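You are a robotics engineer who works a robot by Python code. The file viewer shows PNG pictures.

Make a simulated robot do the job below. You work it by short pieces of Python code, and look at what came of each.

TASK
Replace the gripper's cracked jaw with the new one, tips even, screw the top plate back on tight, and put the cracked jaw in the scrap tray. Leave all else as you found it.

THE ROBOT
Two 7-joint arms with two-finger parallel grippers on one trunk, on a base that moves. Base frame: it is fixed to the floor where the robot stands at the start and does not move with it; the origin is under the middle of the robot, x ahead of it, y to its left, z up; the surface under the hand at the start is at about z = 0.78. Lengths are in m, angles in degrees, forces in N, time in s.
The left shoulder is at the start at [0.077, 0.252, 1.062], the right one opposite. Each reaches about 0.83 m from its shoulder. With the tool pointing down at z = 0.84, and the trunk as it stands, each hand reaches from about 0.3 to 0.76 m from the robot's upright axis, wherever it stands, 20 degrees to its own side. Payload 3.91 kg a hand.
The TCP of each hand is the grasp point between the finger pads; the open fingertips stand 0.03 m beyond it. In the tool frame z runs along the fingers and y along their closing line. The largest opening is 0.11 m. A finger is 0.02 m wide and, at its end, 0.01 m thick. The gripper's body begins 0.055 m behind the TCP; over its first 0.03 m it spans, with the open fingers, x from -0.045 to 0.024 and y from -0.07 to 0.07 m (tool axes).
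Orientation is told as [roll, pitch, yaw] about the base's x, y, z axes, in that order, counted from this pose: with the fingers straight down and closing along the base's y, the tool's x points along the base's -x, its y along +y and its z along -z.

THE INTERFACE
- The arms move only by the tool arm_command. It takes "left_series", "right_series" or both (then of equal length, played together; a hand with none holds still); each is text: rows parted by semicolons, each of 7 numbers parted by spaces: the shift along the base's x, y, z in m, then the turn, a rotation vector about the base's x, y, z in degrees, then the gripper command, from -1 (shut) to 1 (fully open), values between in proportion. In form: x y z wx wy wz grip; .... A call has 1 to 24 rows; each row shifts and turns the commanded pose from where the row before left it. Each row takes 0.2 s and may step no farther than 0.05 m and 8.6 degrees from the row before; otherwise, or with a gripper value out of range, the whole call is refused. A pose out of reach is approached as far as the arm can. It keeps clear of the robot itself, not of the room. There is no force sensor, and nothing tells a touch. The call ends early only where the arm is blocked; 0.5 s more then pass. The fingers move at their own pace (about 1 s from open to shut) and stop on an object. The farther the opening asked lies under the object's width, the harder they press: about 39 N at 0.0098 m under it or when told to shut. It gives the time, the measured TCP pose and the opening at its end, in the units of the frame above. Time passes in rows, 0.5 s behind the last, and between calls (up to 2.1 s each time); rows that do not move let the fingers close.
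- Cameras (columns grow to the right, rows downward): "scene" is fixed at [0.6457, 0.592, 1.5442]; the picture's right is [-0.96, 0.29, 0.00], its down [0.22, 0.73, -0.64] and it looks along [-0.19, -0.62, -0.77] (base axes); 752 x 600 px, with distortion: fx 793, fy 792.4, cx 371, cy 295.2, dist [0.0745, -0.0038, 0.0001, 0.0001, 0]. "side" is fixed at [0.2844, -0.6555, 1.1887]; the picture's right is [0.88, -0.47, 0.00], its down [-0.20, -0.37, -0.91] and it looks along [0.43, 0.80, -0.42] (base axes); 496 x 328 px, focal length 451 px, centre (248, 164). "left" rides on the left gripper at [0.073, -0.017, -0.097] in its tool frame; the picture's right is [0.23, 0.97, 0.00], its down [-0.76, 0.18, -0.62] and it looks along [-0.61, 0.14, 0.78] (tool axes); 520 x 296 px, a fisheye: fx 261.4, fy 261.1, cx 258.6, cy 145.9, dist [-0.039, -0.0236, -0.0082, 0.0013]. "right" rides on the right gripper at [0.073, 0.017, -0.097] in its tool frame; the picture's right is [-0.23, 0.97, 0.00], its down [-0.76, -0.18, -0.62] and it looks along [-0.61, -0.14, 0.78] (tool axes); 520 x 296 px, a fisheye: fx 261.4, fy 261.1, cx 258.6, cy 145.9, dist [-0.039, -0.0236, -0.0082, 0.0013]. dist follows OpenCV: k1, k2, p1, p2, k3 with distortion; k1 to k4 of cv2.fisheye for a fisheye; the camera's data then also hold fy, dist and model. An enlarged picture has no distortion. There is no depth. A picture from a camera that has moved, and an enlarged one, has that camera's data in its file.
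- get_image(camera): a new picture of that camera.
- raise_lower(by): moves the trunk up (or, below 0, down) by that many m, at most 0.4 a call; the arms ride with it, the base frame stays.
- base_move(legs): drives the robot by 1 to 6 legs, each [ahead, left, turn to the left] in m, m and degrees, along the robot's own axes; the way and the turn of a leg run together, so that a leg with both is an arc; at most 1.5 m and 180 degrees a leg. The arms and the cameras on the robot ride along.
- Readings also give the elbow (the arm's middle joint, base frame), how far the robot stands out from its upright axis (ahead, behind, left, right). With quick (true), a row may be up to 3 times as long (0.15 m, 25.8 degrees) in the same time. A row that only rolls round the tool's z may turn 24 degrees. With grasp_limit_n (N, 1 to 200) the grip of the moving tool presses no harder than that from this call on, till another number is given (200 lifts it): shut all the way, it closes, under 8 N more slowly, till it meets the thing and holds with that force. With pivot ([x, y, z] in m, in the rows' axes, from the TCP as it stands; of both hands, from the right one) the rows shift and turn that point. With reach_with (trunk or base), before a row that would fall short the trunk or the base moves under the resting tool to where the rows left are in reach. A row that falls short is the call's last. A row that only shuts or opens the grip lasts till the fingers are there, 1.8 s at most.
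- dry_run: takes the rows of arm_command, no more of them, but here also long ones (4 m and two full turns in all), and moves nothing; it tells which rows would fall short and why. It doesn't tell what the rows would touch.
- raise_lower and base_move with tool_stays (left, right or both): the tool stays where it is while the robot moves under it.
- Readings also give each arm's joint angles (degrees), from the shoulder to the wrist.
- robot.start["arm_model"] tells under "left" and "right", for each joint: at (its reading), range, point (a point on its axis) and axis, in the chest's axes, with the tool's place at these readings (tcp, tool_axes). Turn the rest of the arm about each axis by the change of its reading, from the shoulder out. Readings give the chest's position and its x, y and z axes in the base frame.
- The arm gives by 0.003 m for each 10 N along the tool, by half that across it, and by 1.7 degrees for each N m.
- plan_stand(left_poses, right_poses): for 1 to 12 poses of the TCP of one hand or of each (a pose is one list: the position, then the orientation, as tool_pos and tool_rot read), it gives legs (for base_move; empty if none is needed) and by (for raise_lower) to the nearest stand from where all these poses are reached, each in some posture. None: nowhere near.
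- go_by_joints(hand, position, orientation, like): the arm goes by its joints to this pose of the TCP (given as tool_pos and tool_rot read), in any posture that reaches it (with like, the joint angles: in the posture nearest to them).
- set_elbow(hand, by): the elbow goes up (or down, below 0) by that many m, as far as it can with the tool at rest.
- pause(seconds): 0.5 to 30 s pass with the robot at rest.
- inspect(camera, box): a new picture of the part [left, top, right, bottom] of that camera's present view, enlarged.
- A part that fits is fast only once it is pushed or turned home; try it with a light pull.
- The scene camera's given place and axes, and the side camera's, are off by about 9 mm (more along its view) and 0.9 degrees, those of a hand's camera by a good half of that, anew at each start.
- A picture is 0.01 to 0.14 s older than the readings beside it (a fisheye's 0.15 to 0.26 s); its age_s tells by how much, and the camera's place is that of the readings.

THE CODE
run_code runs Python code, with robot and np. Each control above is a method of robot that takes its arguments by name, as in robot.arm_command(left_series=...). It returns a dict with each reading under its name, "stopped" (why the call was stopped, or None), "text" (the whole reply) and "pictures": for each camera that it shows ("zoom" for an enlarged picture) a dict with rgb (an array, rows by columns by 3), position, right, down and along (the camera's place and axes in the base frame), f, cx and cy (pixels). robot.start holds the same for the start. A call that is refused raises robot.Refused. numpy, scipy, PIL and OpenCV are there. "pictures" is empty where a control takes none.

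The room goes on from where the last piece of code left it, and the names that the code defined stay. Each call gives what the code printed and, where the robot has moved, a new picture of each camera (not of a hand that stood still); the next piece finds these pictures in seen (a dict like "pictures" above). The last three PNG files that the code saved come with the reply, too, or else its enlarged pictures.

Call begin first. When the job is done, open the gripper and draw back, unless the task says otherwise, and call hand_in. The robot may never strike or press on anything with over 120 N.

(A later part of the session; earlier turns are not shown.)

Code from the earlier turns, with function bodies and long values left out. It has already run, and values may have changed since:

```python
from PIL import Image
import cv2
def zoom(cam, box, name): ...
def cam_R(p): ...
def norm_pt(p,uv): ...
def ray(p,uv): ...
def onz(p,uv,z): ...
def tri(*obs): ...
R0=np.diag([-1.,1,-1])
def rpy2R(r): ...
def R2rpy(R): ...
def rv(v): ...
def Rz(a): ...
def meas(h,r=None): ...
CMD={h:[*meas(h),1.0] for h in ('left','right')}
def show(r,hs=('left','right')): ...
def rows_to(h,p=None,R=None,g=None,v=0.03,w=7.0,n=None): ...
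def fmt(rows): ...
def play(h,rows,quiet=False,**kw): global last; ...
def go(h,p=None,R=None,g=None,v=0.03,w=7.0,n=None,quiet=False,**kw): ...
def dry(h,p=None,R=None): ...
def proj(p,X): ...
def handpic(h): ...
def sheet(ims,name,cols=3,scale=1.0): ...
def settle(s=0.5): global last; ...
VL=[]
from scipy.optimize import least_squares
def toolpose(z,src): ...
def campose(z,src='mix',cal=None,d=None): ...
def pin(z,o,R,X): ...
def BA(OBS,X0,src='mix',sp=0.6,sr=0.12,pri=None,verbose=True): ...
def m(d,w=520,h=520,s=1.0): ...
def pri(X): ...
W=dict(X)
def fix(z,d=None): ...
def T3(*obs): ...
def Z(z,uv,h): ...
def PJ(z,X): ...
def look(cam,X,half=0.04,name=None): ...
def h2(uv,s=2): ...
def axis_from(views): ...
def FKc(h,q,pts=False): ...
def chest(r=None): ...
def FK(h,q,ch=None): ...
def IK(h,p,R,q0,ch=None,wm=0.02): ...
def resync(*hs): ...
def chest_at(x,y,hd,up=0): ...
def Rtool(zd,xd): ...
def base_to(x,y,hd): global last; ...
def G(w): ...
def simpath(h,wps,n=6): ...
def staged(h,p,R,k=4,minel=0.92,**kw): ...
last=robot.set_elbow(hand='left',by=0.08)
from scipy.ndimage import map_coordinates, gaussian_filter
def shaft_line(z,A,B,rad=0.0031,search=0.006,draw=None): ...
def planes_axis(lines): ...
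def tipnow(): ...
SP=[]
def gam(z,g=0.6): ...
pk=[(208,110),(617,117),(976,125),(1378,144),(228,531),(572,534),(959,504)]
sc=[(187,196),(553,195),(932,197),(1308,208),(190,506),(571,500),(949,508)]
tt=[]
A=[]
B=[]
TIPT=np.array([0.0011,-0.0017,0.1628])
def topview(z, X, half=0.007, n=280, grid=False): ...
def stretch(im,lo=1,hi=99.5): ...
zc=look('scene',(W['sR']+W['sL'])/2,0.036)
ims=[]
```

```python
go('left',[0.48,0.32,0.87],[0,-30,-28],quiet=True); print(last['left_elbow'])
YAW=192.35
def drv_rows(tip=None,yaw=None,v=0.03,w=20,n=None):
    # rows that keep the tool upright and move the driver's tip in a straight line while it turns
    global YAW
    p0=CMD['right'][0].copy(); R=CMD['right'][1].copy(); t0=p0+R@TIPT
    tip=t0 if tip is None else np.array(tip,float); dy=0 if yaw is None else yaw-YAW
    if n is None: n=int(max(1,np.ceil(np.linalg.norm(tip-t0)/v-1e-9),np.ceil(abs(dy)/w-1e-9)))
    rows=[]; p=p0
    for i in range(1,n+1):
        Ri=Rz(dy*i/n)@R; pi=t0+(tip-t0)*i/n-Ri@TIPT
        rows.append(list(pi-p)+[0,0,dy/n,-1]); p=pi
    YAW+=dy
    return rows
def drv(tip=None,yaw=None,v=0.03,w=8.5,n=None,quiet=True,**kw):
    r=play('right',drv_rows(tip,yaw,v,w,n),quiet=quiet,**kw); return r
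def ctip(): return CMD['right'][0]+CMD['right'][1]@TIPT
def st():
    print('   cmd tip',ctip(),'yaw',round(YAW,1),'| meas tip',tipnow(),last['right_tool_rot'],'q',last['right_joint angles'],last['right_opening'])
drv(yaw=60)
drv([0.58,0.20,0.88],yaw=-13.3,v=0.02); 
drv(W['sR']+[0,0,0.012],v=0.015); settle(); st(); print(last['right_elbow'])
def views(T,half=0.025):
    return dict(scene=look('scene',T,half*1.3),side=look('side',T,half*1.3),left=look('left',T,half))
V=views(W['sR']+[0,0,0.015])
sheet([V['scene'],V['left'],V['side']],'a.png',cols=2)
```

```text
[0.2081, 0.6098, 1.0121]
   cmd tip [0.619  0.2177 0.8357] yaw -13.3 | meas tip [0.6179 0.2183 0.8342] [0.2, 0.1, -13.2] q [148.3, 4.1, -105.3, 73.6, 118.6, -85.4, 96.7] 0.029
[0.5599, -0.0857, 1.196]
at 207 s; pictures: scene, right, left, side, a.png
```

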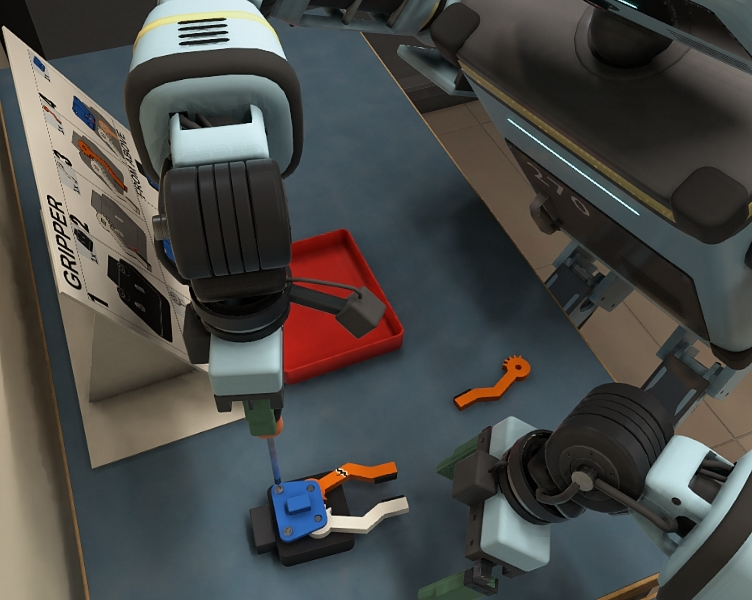

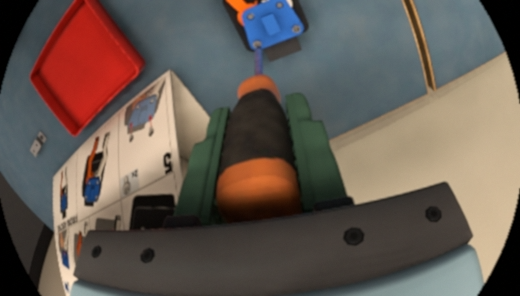

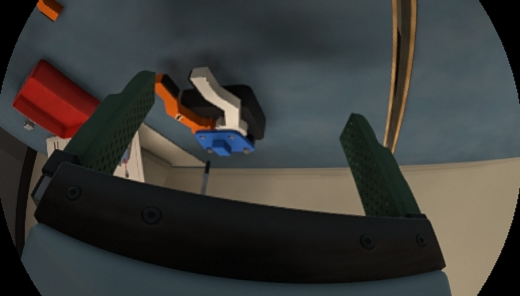

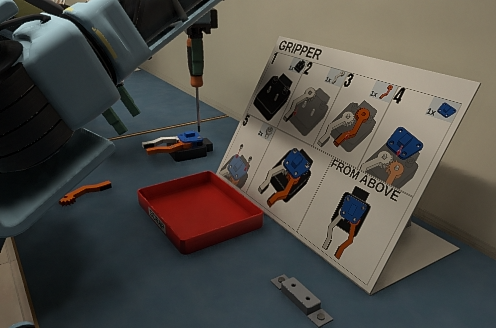

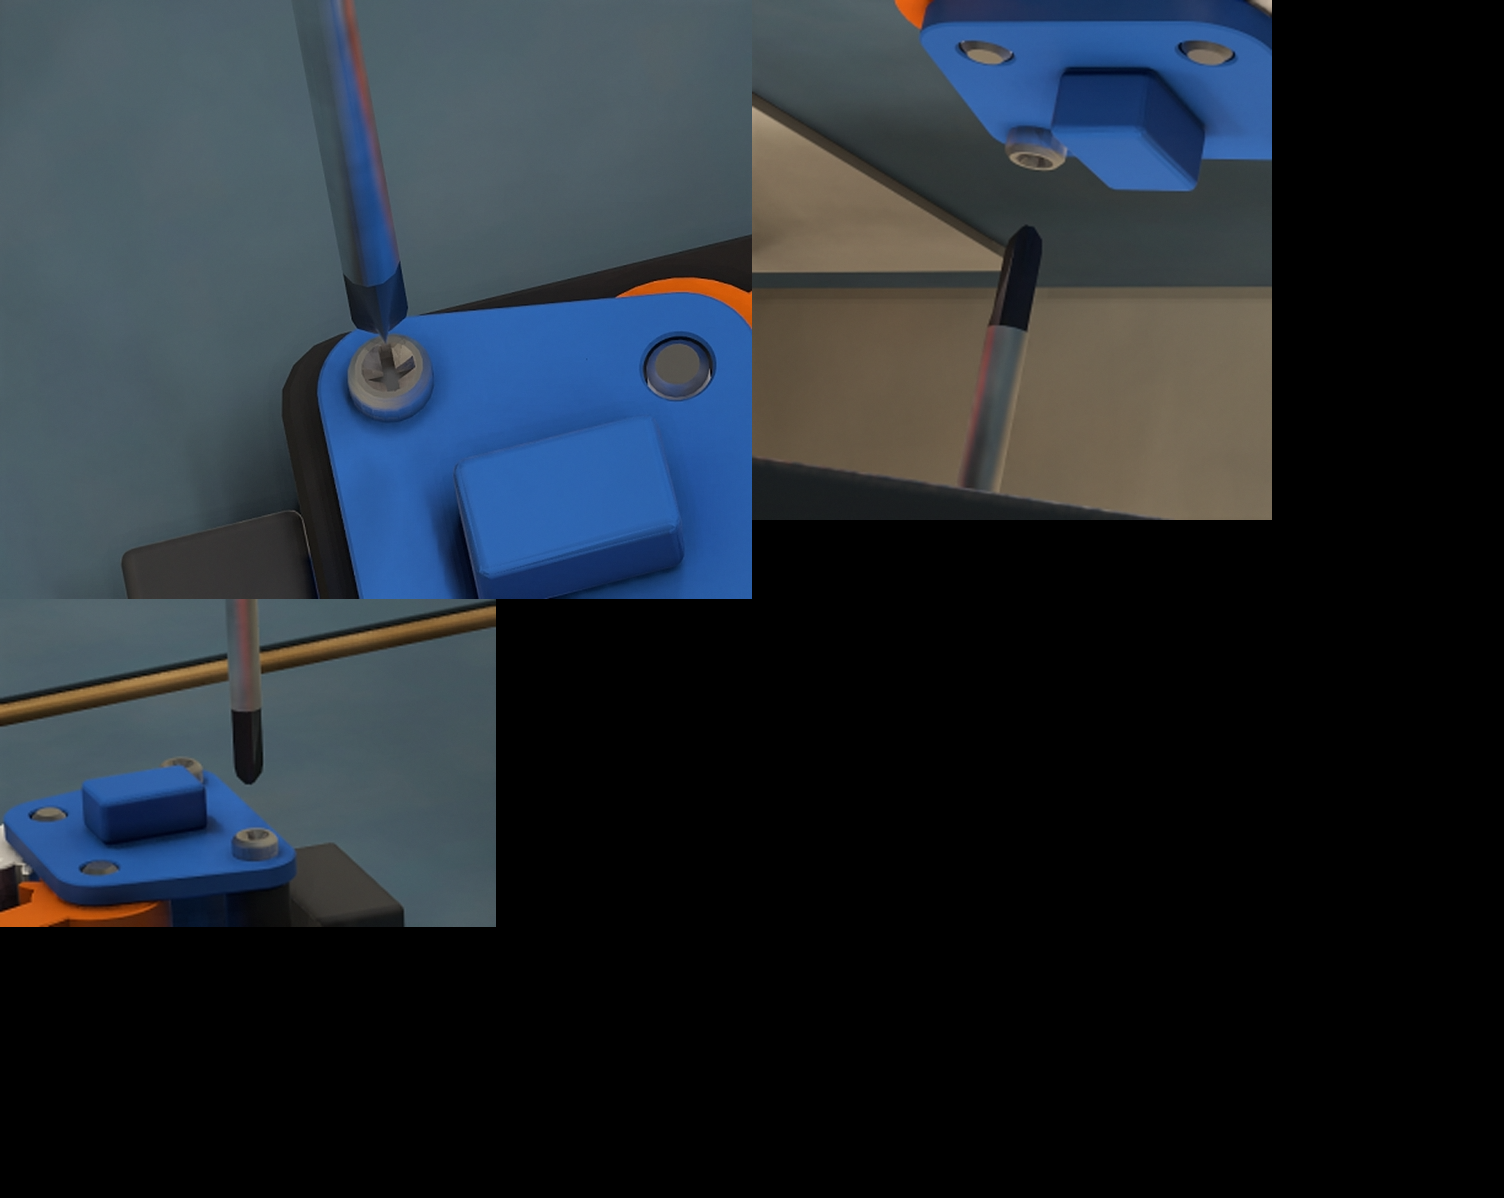

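```python
def register(z,pk):
    # small shift of the camera so that known points fall where they are seen
    zf=dict(fix(z)); R=cam_R(zf); o=zf['position'].copy()
    def f(x):
        q=dict(zf); q['position']=o+R[:,0]*x[0]+R[:,1]*x[1]
        return np.concatenate([proj(q,W[k])-np.array(v) for k,v in pk.items()])
    s=least_squares(f,[0,0],x_scale=1e-3); print('reg',s.x*1e3,s.fun.round(1))
    return dict(position=o+R[:,0]*s.x[0]+R[:,1]*s.x[1],right=zf['right'],down=zf['down'],along=zf['along'])
LREG=register(V['left'],dict(pO=(234,54),pW=(455,54),sR=(283,158)))
def useL(z):
    q=dict(z); q.update(LREG); q['fixed']=True; return q
def views(T,half=0.025):
    return dict(scene=look('scene',T,half*1.3),side=look('side',T,half*1.3),left=useL(look('left',T,half)))
V['left']=useL(V['left'])
print('tip',T3((V['scene'],(385,343)),(V['left'],(277,226)),(V['side'],(250,185))))
print('screw',T3((V['scene'],(389,368)),(V['left'],(283,158)),(V['side'],(255,236))),W['sR'])
def tipfit(V,guess=None,SB=0.0,show_=None,cams=('scene','side','left'),marks=()):
    g=tipnow() if guess is None else np.array(guess); L=[]; ims={}
    for c in V:
        im=V[c]['rgb'].copy(); ims[c]=im
        if c not in cams: continue
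        a,b,r_=shaft_line(V[c],g+[0,0,0.018],g+[0,0,0.036 if c!='scene' else 0.06],search=0.004); L.append((V[c],a,b))
    at,N=planes_axis(L); P=at(g[2]+0.022)
    # height of the step from black tip to bright shaft
    zb=[]
    for c in('side','left'):
        if c not in cams: continue
        z=V[c]; o=fix(z)['position']; d=o-P; d[2]=0; d/=np.linalg.norm(d); sd=np.cross(d,[0,0,1])
        hs=np.arange(0.008,0.022,0.00005); gr=gaussian_filter(z['rgb'].astype(float).mean(2),0.7); pr=0
        for a in(-0.5,-0.25,0,0.25,0.5):
            pts=np.array([P[0],P[1],g[2]])+0.0031*(np.cos(a)*d+np.sin(a)*sd)+hs[:,None]*np.array([0,0,1.])
            pr=pr+map_coordinates(gr,PJ(z,pts)[:,::-1].T,order=1)
        zb.append(g[2]+hs[np.argmax(np.gradient(gaussian_filter(pr,3)))])
    Rt=meas('right')[1]; dn=Rt@TIPT/np.linalg.norm(TIPT)
    tip=P+dn*(P[2]-(np.mean(zb)-SB))
    if show_:
        for c in V:
            for X,col in [(tip,(0,255,0))]+[(m_,(255,0,0)) for m_ in marks]:
                cv2.drawMarker(ims[c],tuple(np.round(PJ(V[c],X)).astype(int)),col,cv2.MARKER_CROSS,9,1)
        o=np.zeros((520,520*3,3),np.uint8)
        o[:,:520]=ims['scene'][60:580,116:636]; o[:,520:1040]=ims['left'][::-1,::-1]; o[:,1040:]=cv2.resize(ims['side'][:,84:412],(520,520),interpolation=cv2.INTER_CUBIC)
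        Image.fromarray(o).save(show_)
    return tip,np.array(zb)
print(tipfit(V))
```

```text
reg [-0.6067  0.5113] [-0.3 -0.  -0.2  0.3  0.6 -0.3]
tip (array([0.619 , 0.2195, 0.8342]), [0.0007, 0.0007, 0.0002])
screw (array([0.6189, 0.2177, 0.8239]), [0.0001, 0.0001, 0.0001]) [0.619  0.2177 0.8237]
(array([0.619 , 0.219 , 0.8505]), array([0.8505, 0.8506]))
at 207 s; pictures: none, as the robot has not moved
```

```python
SBv=0.016
def align(T,tol=0.0005,it=4,show_='a.png',dz=True,half=0.025):
    T=np.array(T,float)
    for i in range(it+1):
        V=views(T+[0,0,0.012],half); tip,zb=tipfit(V,SB=SBv,show_=show_,marks=[T])
        e=T-tip; print('  tip',tip,'err mm',(e*1e3).round(2),'zb',((zb[0]-zb[-1])*1e3).round(2))
        if np.linalg.norm(e[:2])<tol or i==it: break
        assert np.linalg.norm(e)<0.008
        drv(ctip()+e*[0.8,0.8,1.0*dz],n=1); settle()
    return V,tip
drv(W['sR']+[0,-0.001,0.005],v=0.004); settle()
V,tip=align(W['sR']+[0,0,0.003]); st()
```

```text
tip [0.6182 0.2171 0.8285] err mm [ 0.81  0.55 -1.81] zb -0.1
  tip [0.6185 0.2183 0.8261] err mm [ 0.48 -0.56  0.54] zb -0.1
  tip [0.6193 0.217  0.8269] err mm [-0.27  0.73 -0.26] zb -0.2
  tip [0.6192 0.217  0.8269] err mm [-0.19  0.72 -0.21] zb -0.1
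  tip [0.6186 0.2184 0.8263] err mm [ 0.39 -0.66  0.37] zb -0.15
   cmd tip [0.6197 0.2178 0.827 ] yaw -13.3 | meas tip [0.619  0.2173 0.8254] [0.2, 0.1, -13.2] q [147.6, 4.3, -105.5, 74.4, 117.9, -84.7, 97.2] 0.029
at 213 s; pictures: scene, right, side, a.png
```

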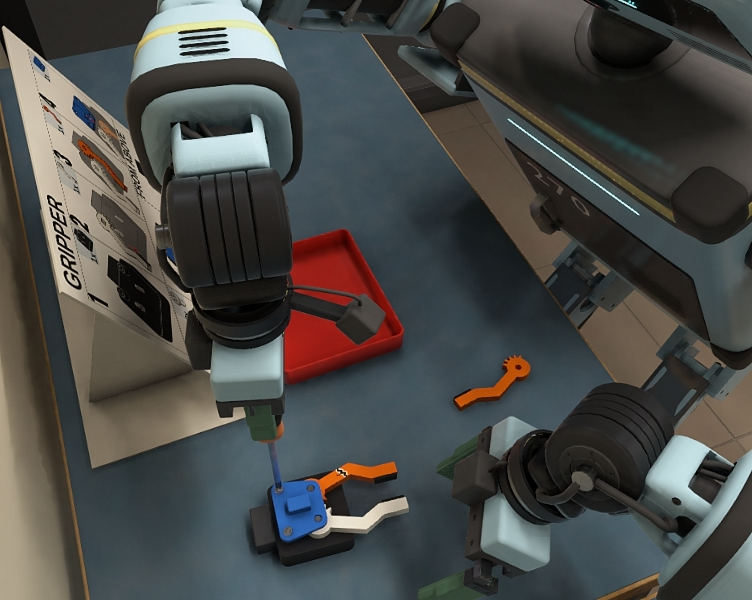

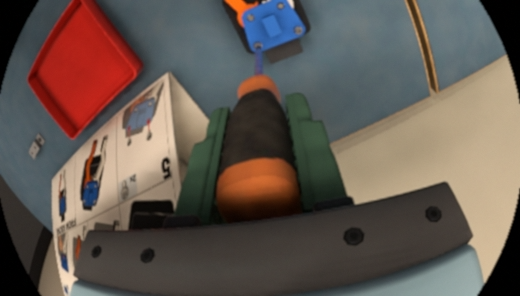

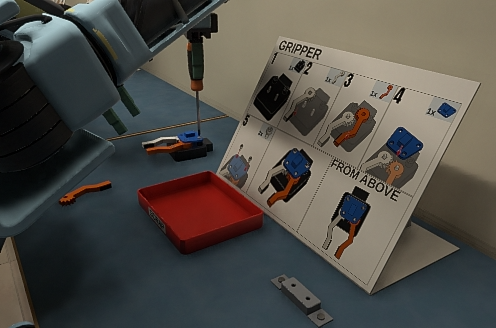

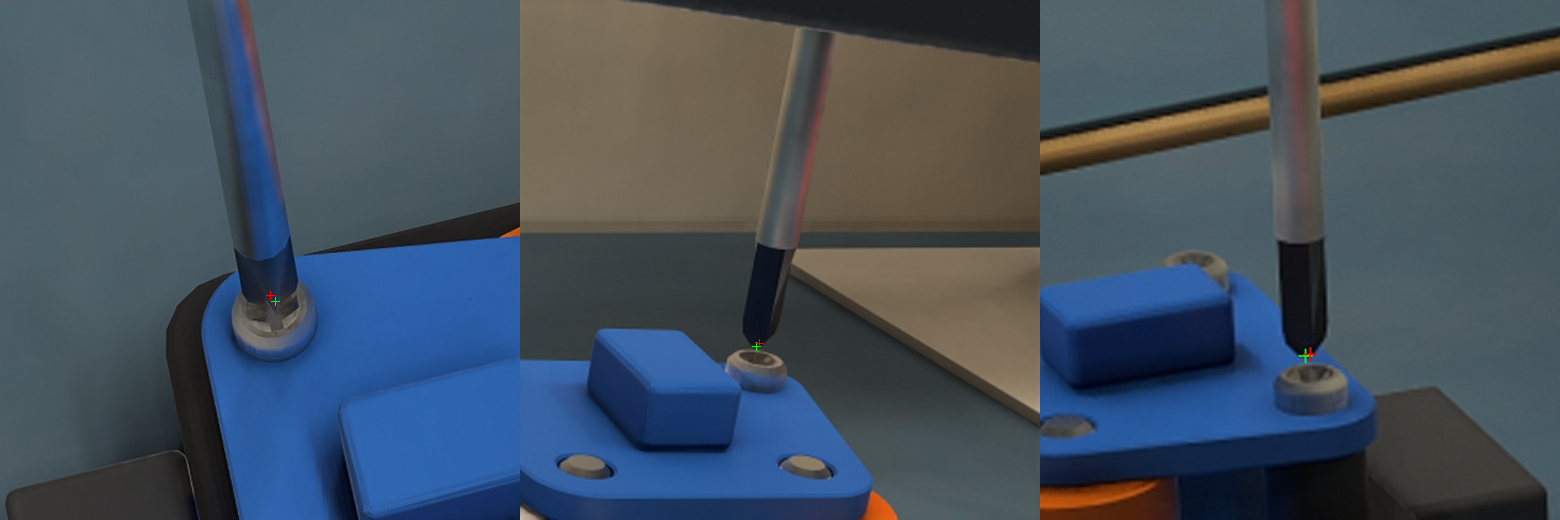

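```python
def chk(T,name='a.png',half=0.025):
    V=views(np.array(T)+[0,0,0.012],half); tip,zb=tipfit(V,SB=SBv,show_=name,marks=[T])
    print('  cmd',ctip(),'yaw',round(YAW,1),'/',last['right_tool_rot'],'seen',tip,'rel mm',((tip-T)*1e3).round(2),'open',last['right_opening']); return V,tip
for z in(0.8235,0.821,0.819,0.817):
    drv([0.6197,0.2176,z],n=2); settle(); V,tip=chk(W['sR'])
```

```text
cmd [0.6197 0.2176 0.8235] yaw -13.3 / [0.0, 0.2, -13.2] seen [0.6193 0.2177 0.8227] rel mm [ 0.26  0.01 -1.01] open 0.029
  cmd [0.6197 0.2176 0.821 ] yaw -13.3 / [0.1, 0.1, -13.2] seen [0.6193 0.2182 0.8211] rel mm [ 0.29  0.49 -2.61] open 0.029
  cmd [0.6197 0.2176 0.819 ] yaw -13.3 / [0.2, 0.1, -13.1] seen [0.6192 0.2183 0.821 ] rel mm [ 0.15  0.61 -2.67] open 0.029
  cmd [0.6197 0.2176 0.817 ] yaw -13.3 / [0.3, 0.0, -13.1] seen [0.6189 0.2186 0.8209] rel mm [-0.07  0.86 -2.77] open 0.029
at 218 s; pictures: scene, right, side, a.png
```

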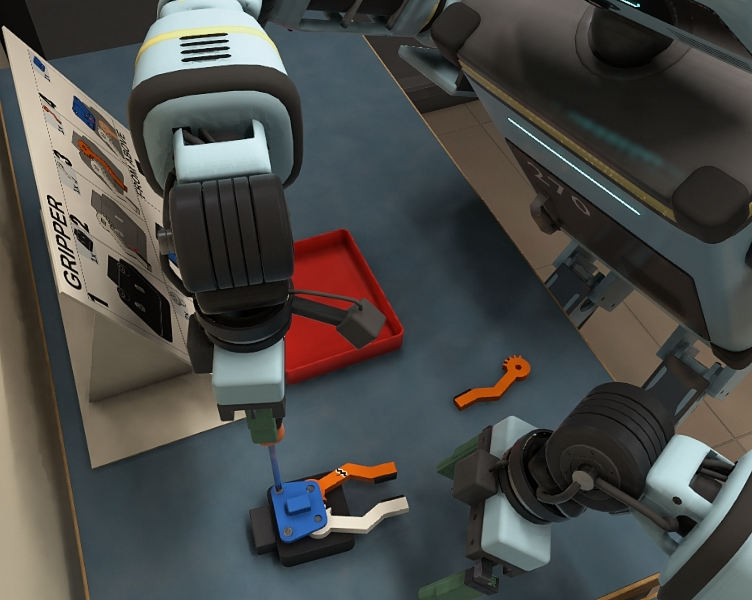

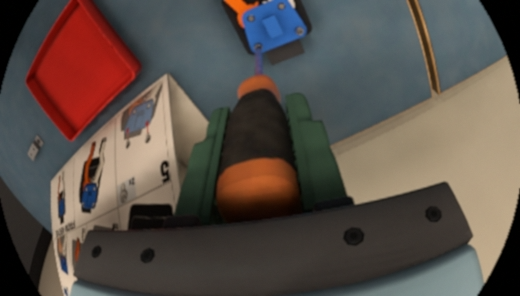

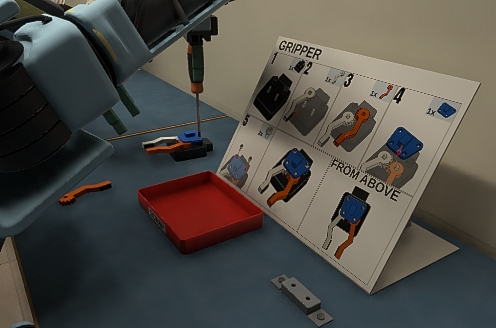

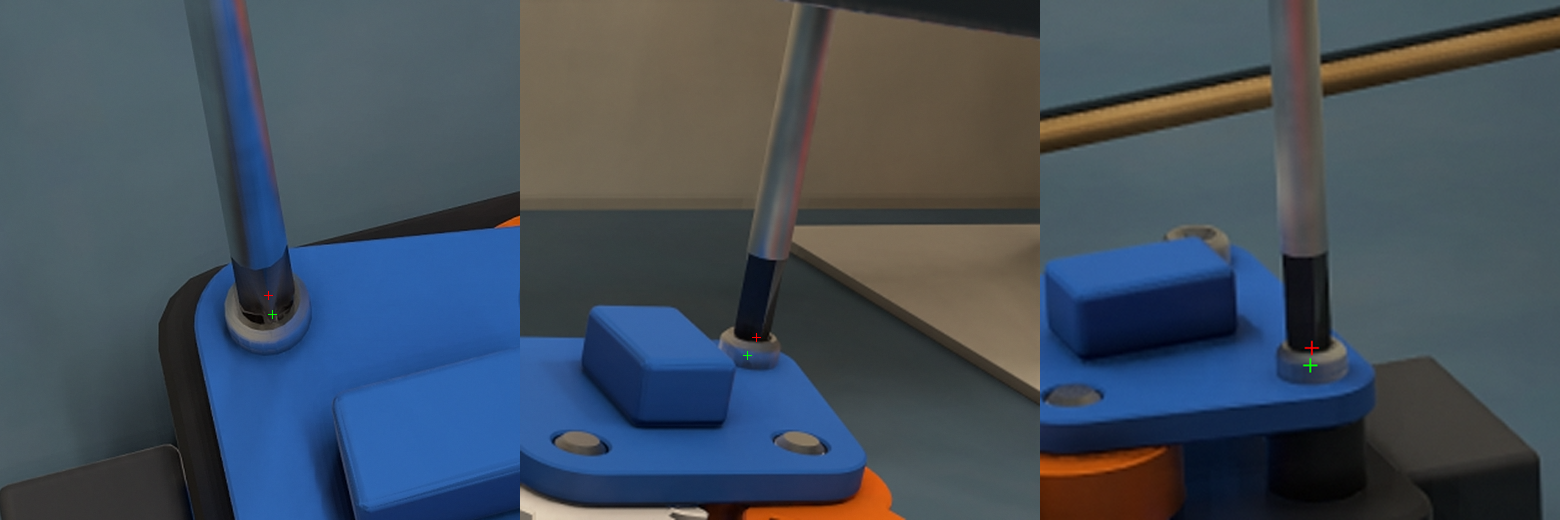

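```python
def circfit(z,X,rad,search=0.002,sign=0):
    # centre of a level circle of known radius at height X[2]
    g=gaussian_filter(z['rgb'].astype(float),(0.8,0.8,0)); th=np.linspace(0,2*np.pi,48,endpoint=False); u=np.c_[np.cos(th),np.sin(th),0*th]
    zf=fix(z); o=zf['position']; R=cam_R(zf); dr=np.linalg.norm(np.array(X)-o)/z['f']*1.2
    def sc(d):
        c=np.array(X)+[d[0]*1e-3,d[1]*1e-3,0]; a=pin(z,o,R,c+u*(rad-dr)); b=pin(z,o,R,c+u*(rad+dr))
        D=np.array([map_coordinates(g[...,k],a[:,::-1].T,order=1)-map_coordinates(g[...,k],b[:,::-1].T,order=1) for k in range(3)])
        if sign: return np.clip(sign*D[0],-25,25).mean()
        return np.minimum(np.linalg.norm(D,axis=0),45).mean()
    s=search*1e3; stp=0.25 if s<=3 else 0.35
    best=max((sc((a,b)),a,b) for a in np.arange(-s,s+.01,stp) for b in np.arange(-s,s+.01,stp))
    from scipy.optimize import minimize
    r=minimize(lambda d:-sc(d),best[1:],method='Nelder-Mead',options=dict(initial_simplex=np.array(best[1:])+np.array([[0,0],[.12,0],[0,.12]]),xatol=0.01))
    return np.array(X)+[r.x[0]*1e-3,r.x[1]*1e-3,0],-r.fun
for rad in(0.0019,0.0020,0.0021,0.0022,0.0023):
    print(rad,circfit(zc,W['pO'],rad,sign=1),circfit(V['left'],W['pO'],rad,sign=1))
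def asm(z=None,search=0.002):
    z=z or look('scene',(W['pO']+W['pW'])/2+[0.012,0,0],0.04)
    a,s1=circfit(z,W['pO'],0.0021,search,sign=1); b,s2=circfit(z,W['pW'],0.0021,search,sign=1)
    print('  pins moved mm',((a-W['pO'])*1e3)[:2].round(2),((b-W['pW'])*1e3)[:2].round(2),'yaw',np.degrees(np.arctan2(-(b-a)[0],(b-a)[1])).round(2),round(s1),round(s2)); return z,a,b
z0,a,b=asm()
drv([0.6195,0.2176,0.8185],n=1)
drv(yaw=YAW+15,w=3); settle(); V,tip=chk(W['sR']); z1,a,b=asm(search=0.005); sheet([z0,z1],'b.png')
```

```text
0.0019 (array([0.5891, 0.2236, 0.8205]), np.float64(11.079043465641135)) (array([0.5896, 0.2241, 0.8205]), np.float64(14.228308920683643))
0.002 (array([0.589 , 0.224 , 0.8205]), np.float64(11.615764639965784)) (array([0.5898, 0.2247, 0.8205]), np.float64(15.204538806378613))
0.0021 (array([0.5891, 0.2241, 0.8205]), np.float64(12.341207753116088)) (array([0.5899, 0.2249, 0.8205]), np.float64(18.958058601577672))
0.0022 (array([0.5892, 0.2246, 0.8205]), np.float64(15.277098412256962)) (array([0.5899, 0.2249, 0.8205]), np.float64(22.006551516377385))
0.0023 (array([0.5892, 0.2247, 0.8205]), np.float64(21.817255260444977)) (array([0.5899, 0.2249, 0.8205]), np.float64(22.785832137764853))
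  pins moved mm [ 0.31 -0.16] [-0.01 -0.07] yaw -1.41 13 13
  cmd [0.6195 0.2176 0.8185] yaw 1.7 / [-0.1, 0.2, 1.3] seen [0.619  0.219  0.8209] rel mm [-0.01  1.31 -2.75] open 0.029
  pins moved mm [0.15 0.21] [-0.44  0.23] yaw -0.93 12 13
at 220 s; pictures: scene, right, side, a.png, b.png
```

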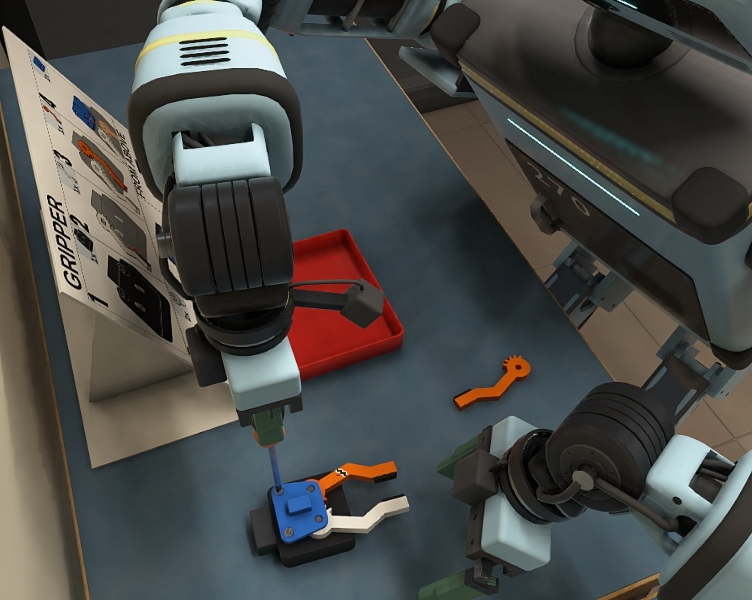

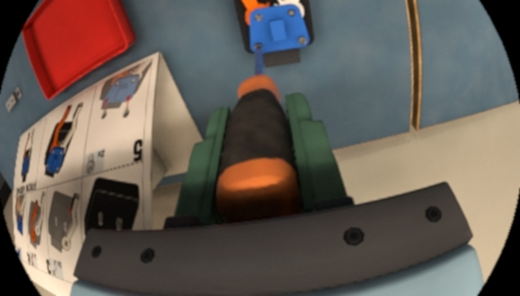

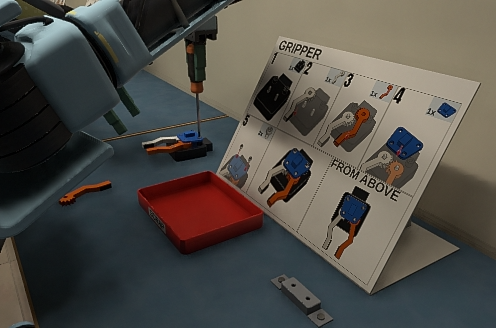

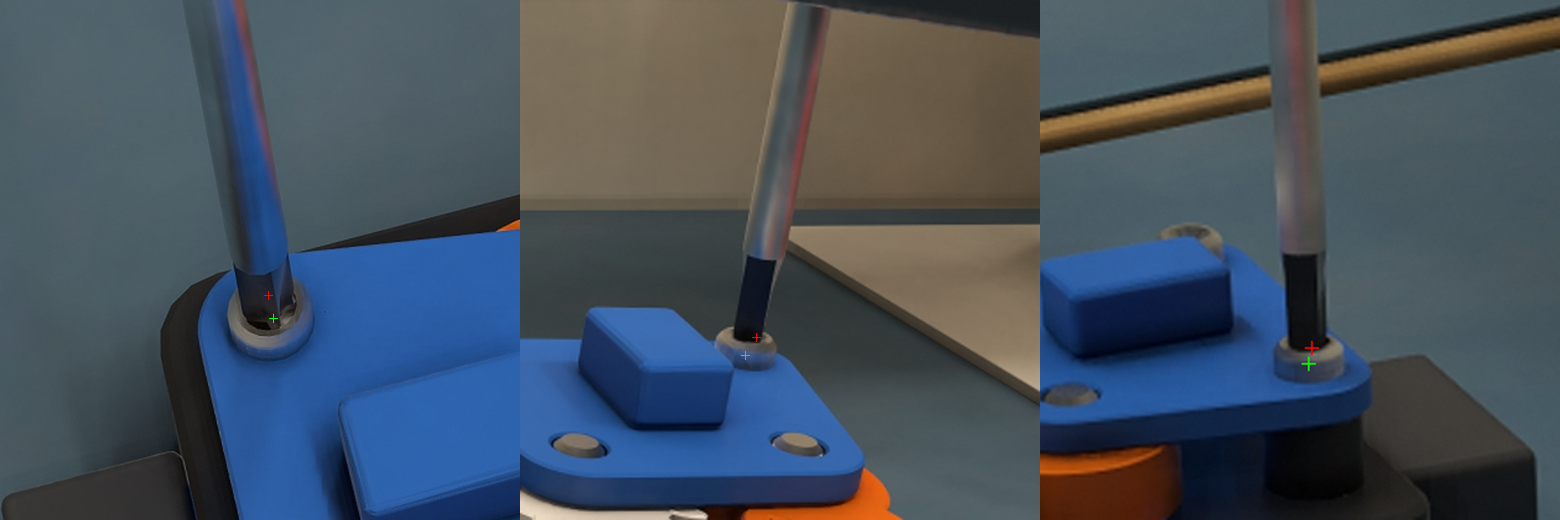

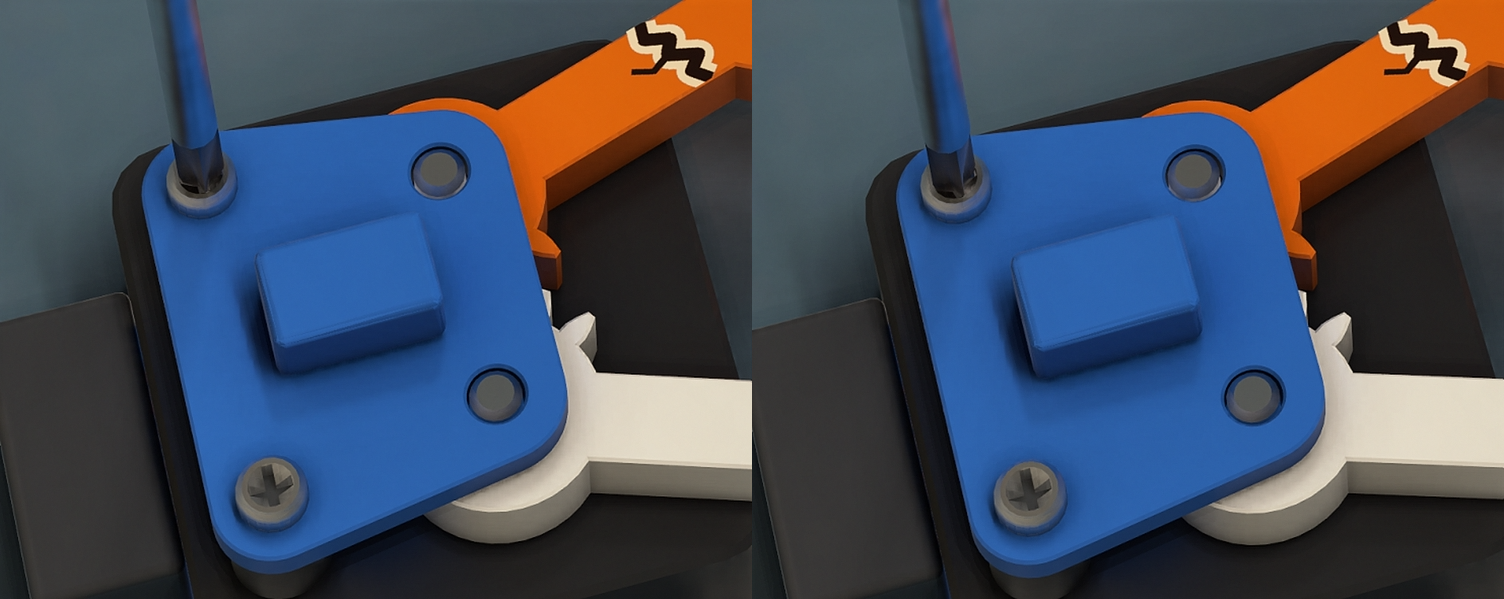

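```python
def asm(z=None,search=0.002,upd=False):
    z=z or look('scene',(W['pO']+W['pW'])/2+[0.012,0,0],0.04)
    a,s1=circfit(z,W['pO'],0.0023,search,sign=1); b,s2=circfit(z,W['pW'],0.0023,search,sign=1)
    print('  pins moved mm',((a-W['pO'])*1e3)[:2].round(2),((b-W['pW'])*1e3)[:2].round(2),'yaw',np.degrees(np.arctan2(-(b-a)[0],(b-a)[1])).round(2),'d',(np.linalg.norm(a-b)*1e3).round(2),round(s1),round(s2)); return z,a,b
W0={k:v.copy() for k,v in W.items()}
asm(zc);asm(z0);asm(z1)
drv(yaw=YAW+15,w=3); settle(); V,tip=chk(W['sR']); z2,a,b=asm(search=0.008); sheet([z1,z2],'b.png')
```

```text
pins moved mm [0.23 0.05] [0.19 0.05] yaw -1.91 d 32.06 22 18
  pins moved mm [0.49 0.38] [0.05 0.13] yaw -1.23 d 31.8 17 15
  pins moved mm [0.25 0.75] [-0.54  0.54] yaw -0.59 d 31.84 17 15
  cmd [0.6195 0.2176 0.8185] yaw 16.7 / [0.4, -0.2, 16.7] seen [0.6188 0.2193 0.821 ] rel mm [-0.17  1.57 -2.68] open 0.029
  pins moved mm [0.1  0.92] [-0.97  0.69] yaw -0.08 d 31.81 17 15
at 222 s; pictures: scene, right, side, a.png, b.png
```

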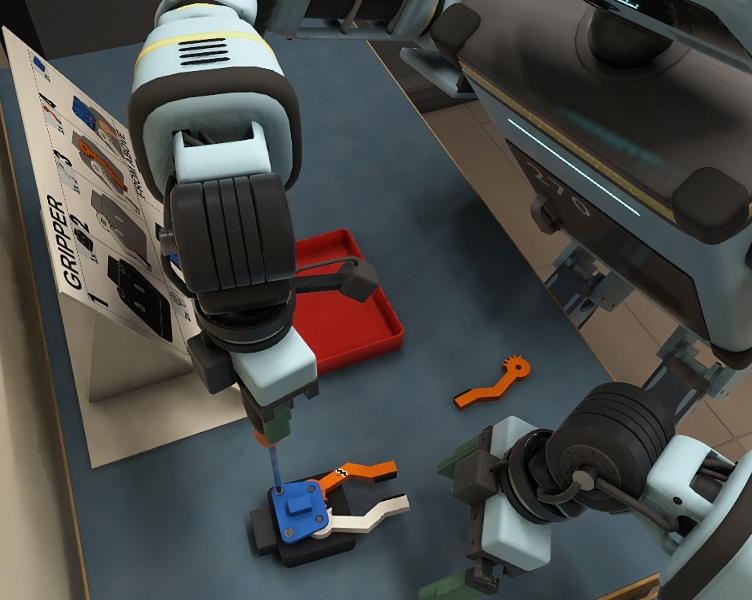

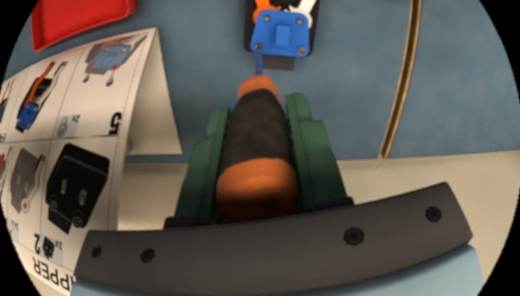

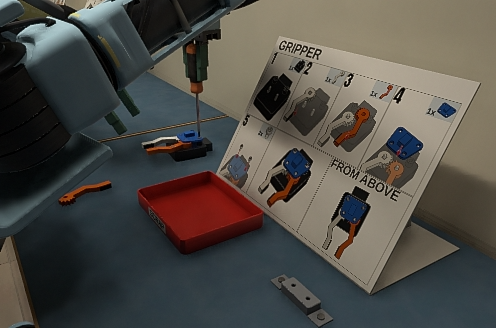

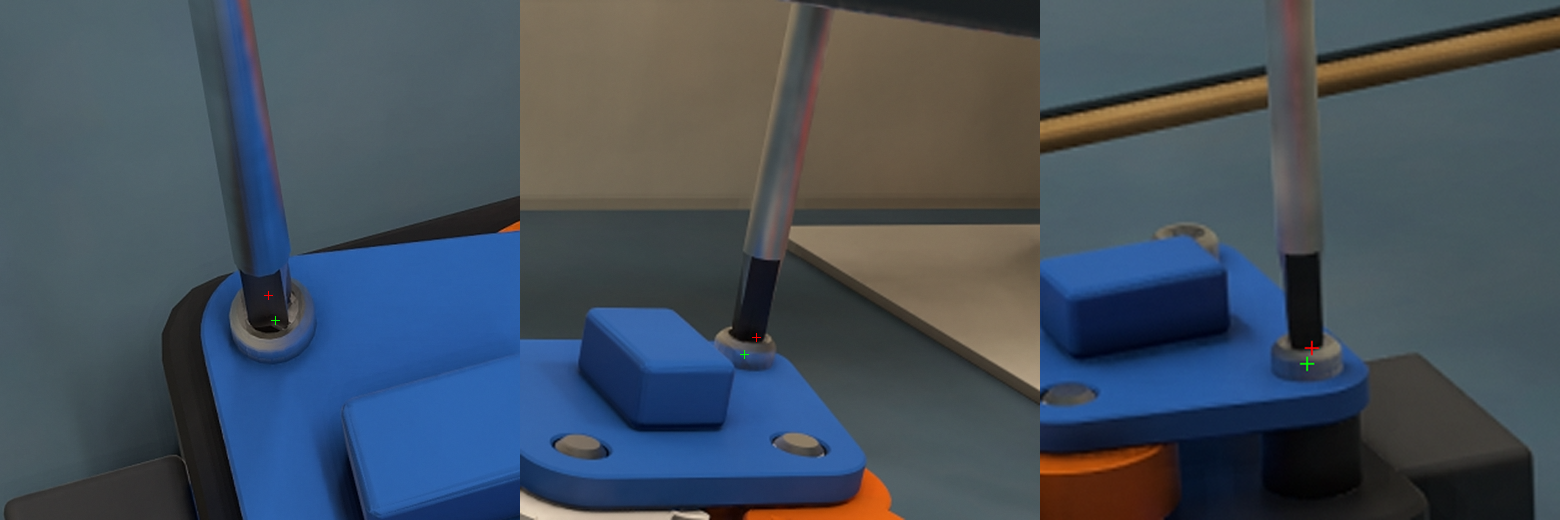

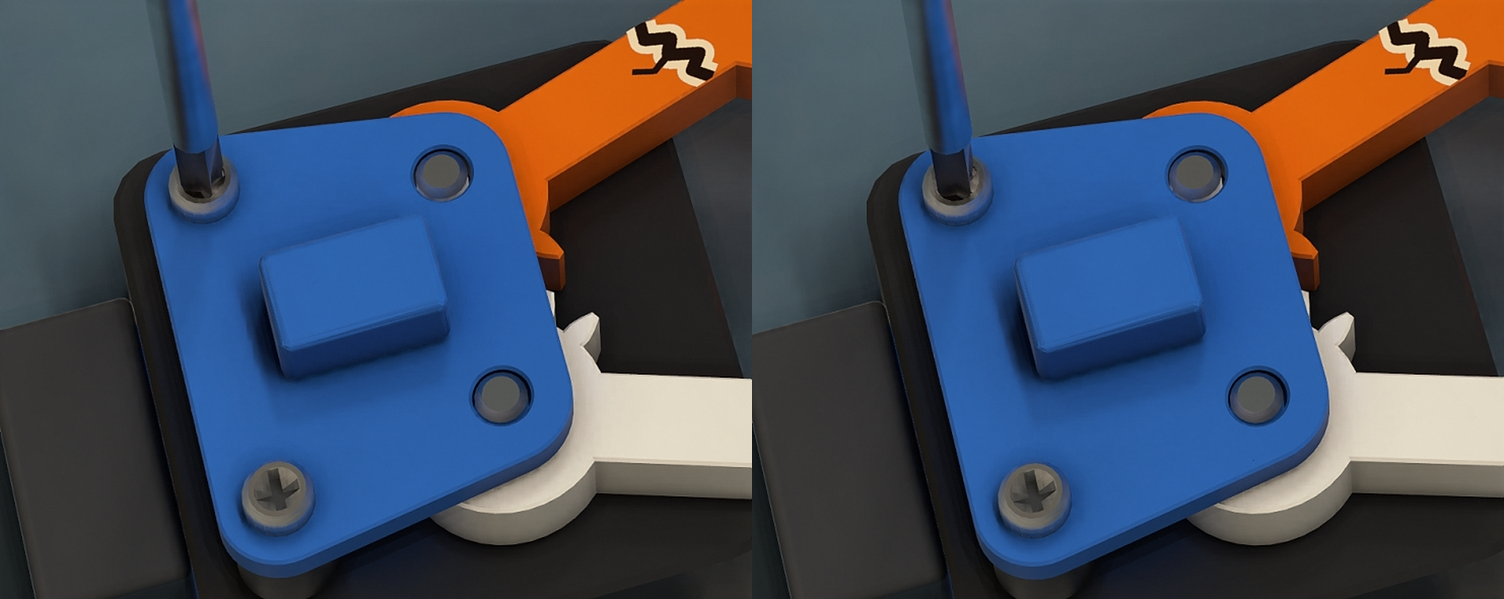

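```python
drv(ctip()+[0,0.001,0.004],n=3); drv(ctip()+[0,0,0.03],v=0.008); settle()
z3,a,b=asm(search=0.004)
A0=asm(zc)[1:]
def updW(a,b):
    # move the stored assembly points with the pins
    th=np.degrees(np.arctan2(-(b-a)[0],(b-a)[1])-np.arctan2(-(A0[1]-A0[0])[0],(A0[1]-A0[0])[1])); c0=(A0[0]+A0[1])/2; c=(a+b)/2
    for k in('sR','sL','pO','pW','oe','oi','ot1','ot2','we','wi','wt1','wt2'): W[k]=c+Rz(th)@(W0[k]-c0)
    return th
print(updW(a,b),W['sR'],W['sL'])
sheet([stretch(topview(z3,W['sR'])),stretch(topview(z3,W['sL']))],'b.png')
zz=look('scene',[0.58,0.24,0.80],0.075)
tv=topview(zz,[0.58,0.24,0.8045],0.085,850); Image.fromarray(gam(tv)).save('a.png')
Ph=np.array([0.571,0.24,0.813]); print(IK('left',Ph,[0,-40,0],last['left_joint angles']))
```

```text
pins moved mm [0.69 0.28] [-0.96  0.05] yaw 0.96 d 31.81 18 15
  pins moved mm [0.23 0.05] [0.19 0.05] yaw -1.91 d 32.06 22 18
2.8683725515861966 [0.6198 0.2193 0.8237] [0.6191 0.2634 0.8236]
(array([102.,  32., -88., 124.,  33., -81.,  75.]), 0.0, array([0.3283, 0.5241, 0.955 ]))
at 225 s; pictures: scene, right, side, b.png, a.png
```

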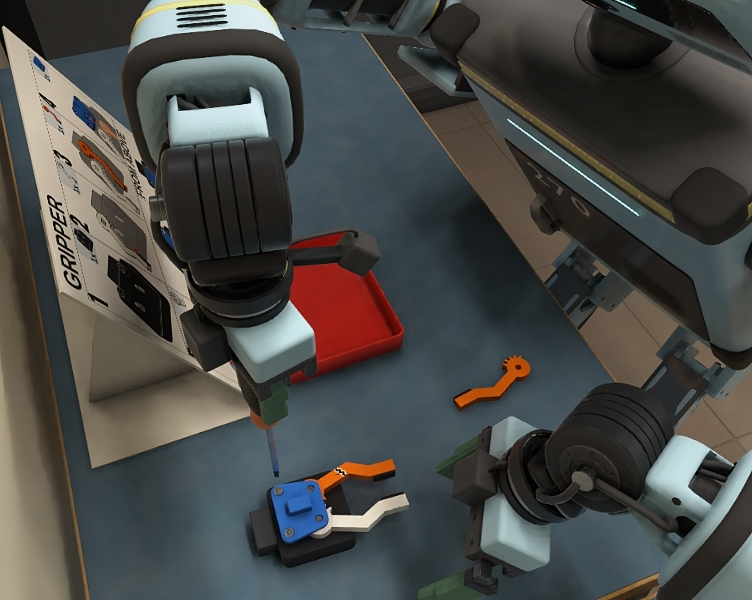

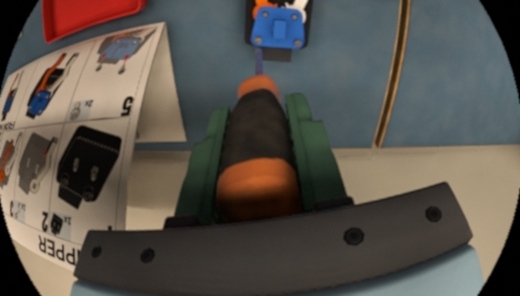

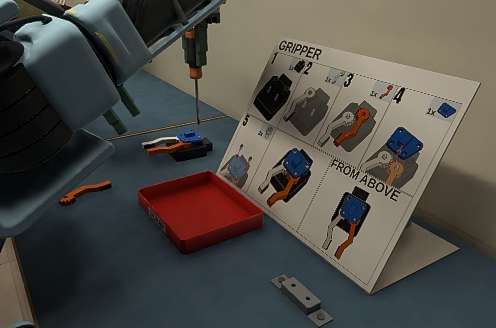

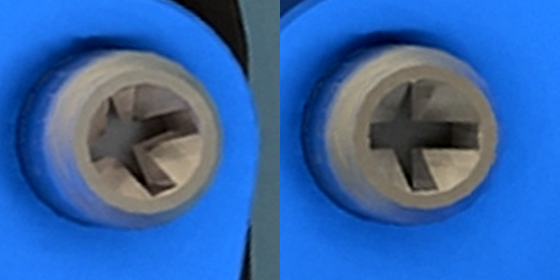

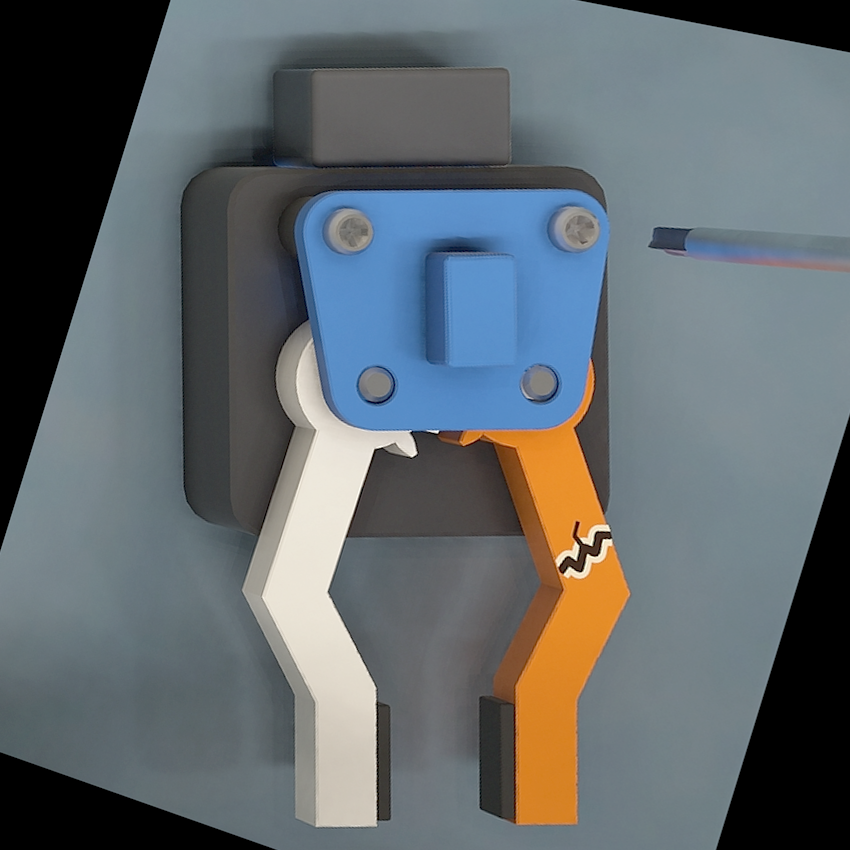

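```python
Rh=rpy2R([0,-40,0.5]); Ph=np.array([0.5725,0.2414,0.8145])
staged('left',Ph-Rh[:,2]*0.07,Rh,2,minel=0.9)
off=meas('left')[0]-CMD['left'][0]; print(off)
go('left',Ph-Rh[:,2]*0.012,Rh,g=G(0.10),v=0.012); settle(); show(last,('left',)); print(last['left_elbow'])
z1=look('scene',[0.57,0.24,0.82],0.10); z2=look('side',[0.54,0.24,0.83],0.10); sheet([z1,z2],'a.png')
```

```text
[105.5, 47.7, -78.5, 138.0, 51.7, -78.3, 57.3] [0.2646, 0.5826, 0.9923]
   [104.3, 34.5, -81.1, 135.2, 39.0, -91.1, 76.8] [0.3257, 0.5375, 0.9741]
  left [0.5263, 0.2419, 0.8695] [-0.2, -39.9, 0.4] open 0.1102 q [104.3, 34.5, -81.1, 135.3, 39.0, -91.0, 76.7] cmd [0.5275 0.241  0.8681] [  0.  -40.    0.5]
[-0.0012  0.0009  0.0014]
  left [0.5665, 0.2434, 0.8247] [-0.2, -39.9, 0.4] open 0.0999 q [101.4, 32.8, -84.7, 125.7, 33.7, -83.1, 73.7] cmd [0.5648 0.2413 0.8237] [  0.  -40.    0.5]
  left [0.5663, 0.2432, 0.8248] [-0.2, -39.9, 0.4] open 0.0999 q [101.4, 32.8, -84.7, 125.8, 33.7, -83.1, 73.7] cmd [0.5648 0.2413 0.8237] [  0.  -40.    0.5]
[0.3243, 0.528, 0.9549]
at 229 s; pictures: scene, left, side, a.png
```

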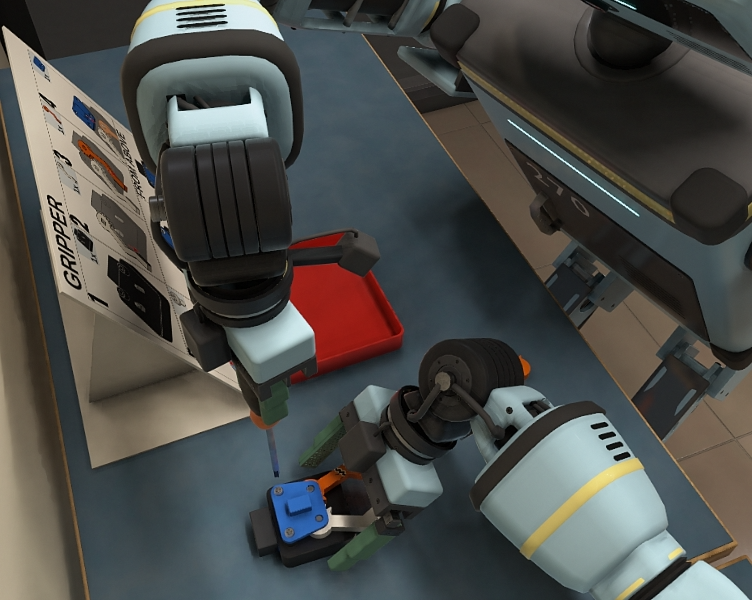

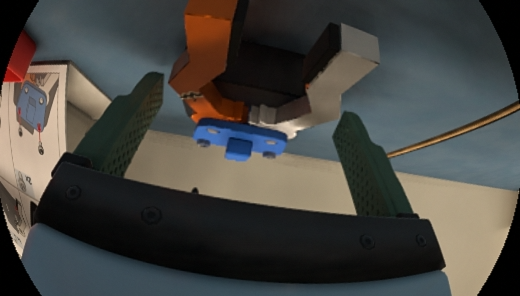

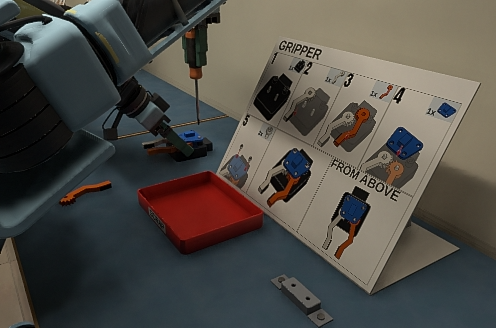

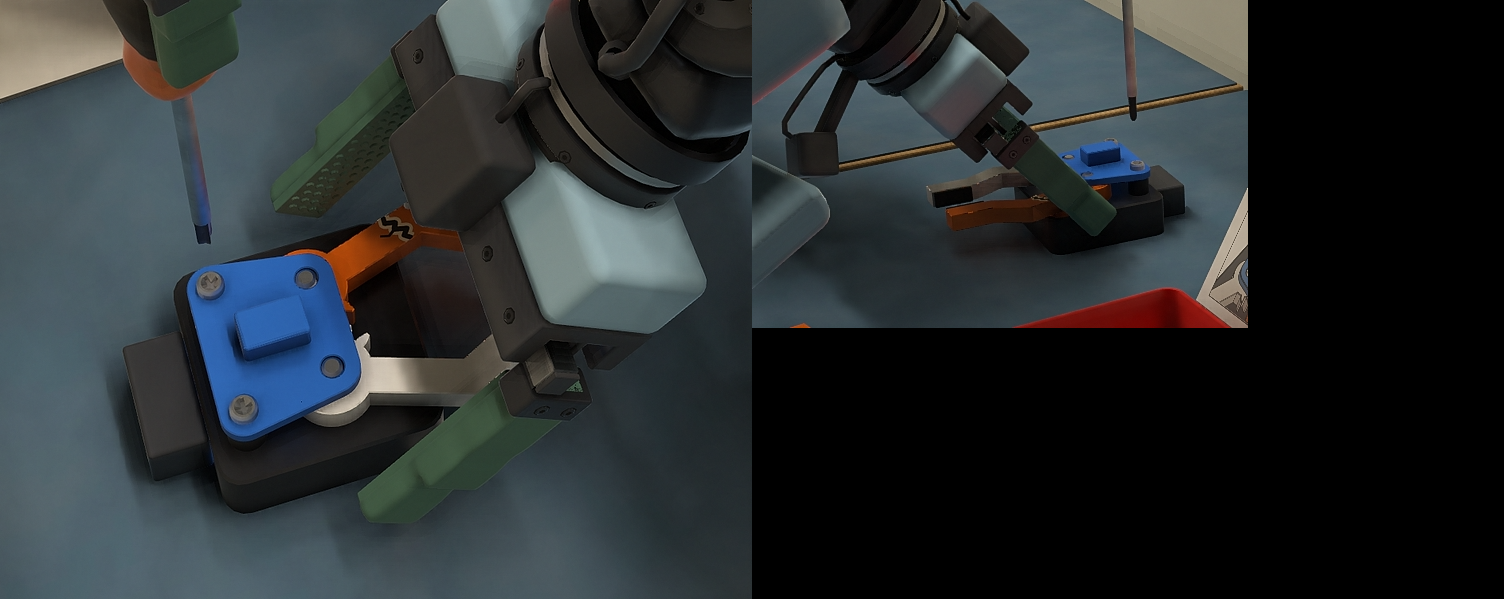

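```python
CMD['left'][0]=CMD['left'][0]+np.array([0.0005,0.0013,0.001])
go('left',Ph,Rh,v=0.004); settle()
go('left',g=-1,grasp_limit_n=12); settle(1.0); show(last,('left',))
go('left',g=-1,grasp_limit_n=200,n=3); settle(); show(last,('left',))
z3,a,b=asm(search=0.004); print(updW(a,b),W['sR'],W['sL'])
zl=look('left',(W['sR']+W['sL'])/2,0.045); z2=look('side',[0.59,0.24,0.81],0.045)
im=zl['rgb'].copy()
for k in('sR','sL','pO','pW'): cv2.drawMarker(im,tuple(np.round(PJ(zl,W[k])).astype(int)),(255,0,0),cv2.MARKER_CROSS,7,1)
sheet([z3,im,z2],'a.png',cols=2)
```

```text
left [0.5718, 0.24, 0.8147] [-0.2, -39.9, 0.4] open 0.0999 q [100.5, 31.9, -85.2, 123.8, 32.5, -82.0, 73.4] cmd [0.5725 0.2414 0.8145] [  0.  -40.    0.5]
  left [0.5718, 0.2403, 0.8146] [-0.3, -39.9, 1.0] open 0.076 q [100.4, 31.7, -85.1, 123.8, 32.4, -82.4, 73.8] cmd [0.5725 0.2414 0.8145] [  0.  -40.    0.5]
  left [0.5718, 0.2403, 0.8146] [-0.3, -39.9, 1.0] open 0.076 q [100.4, 31.7, -85.1, 123.7, 32.4, -82.5, 73.8] cmd [0.5725 0.2414 0.8145] [  0.  -40.    0.5]
  left [0.5719, 0.2403, 0.8146] [-0.3, -39.9, 1.0] open 0.075 q [100.5, 31.7, -85.1, 123.7, 32.4, -82.5, 73.8] cmd [0.5725 0.2414 0.8145] [  0.  -40.    0.5]
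  left [0.5719, 0.2403, 0.8146] [-0.3, -39.9, 1.0] open 0.075 q [100.4, 31.7, -85.1, 123.7, 32.4, -82.5, 73.8] cmd [0.5725 0.2414 0.8145] [  0.  -40.    0.5]
  pins moved mm [0.31 0.32] [0.04 0.01] yaw 1.38 d 31.76 18 14
3.2902722041392427 [0.6199 0.2196 0.8237] [0.6189 0.2637 0.8236]
at 235 s; pictures: scene, left, side, a.png
```

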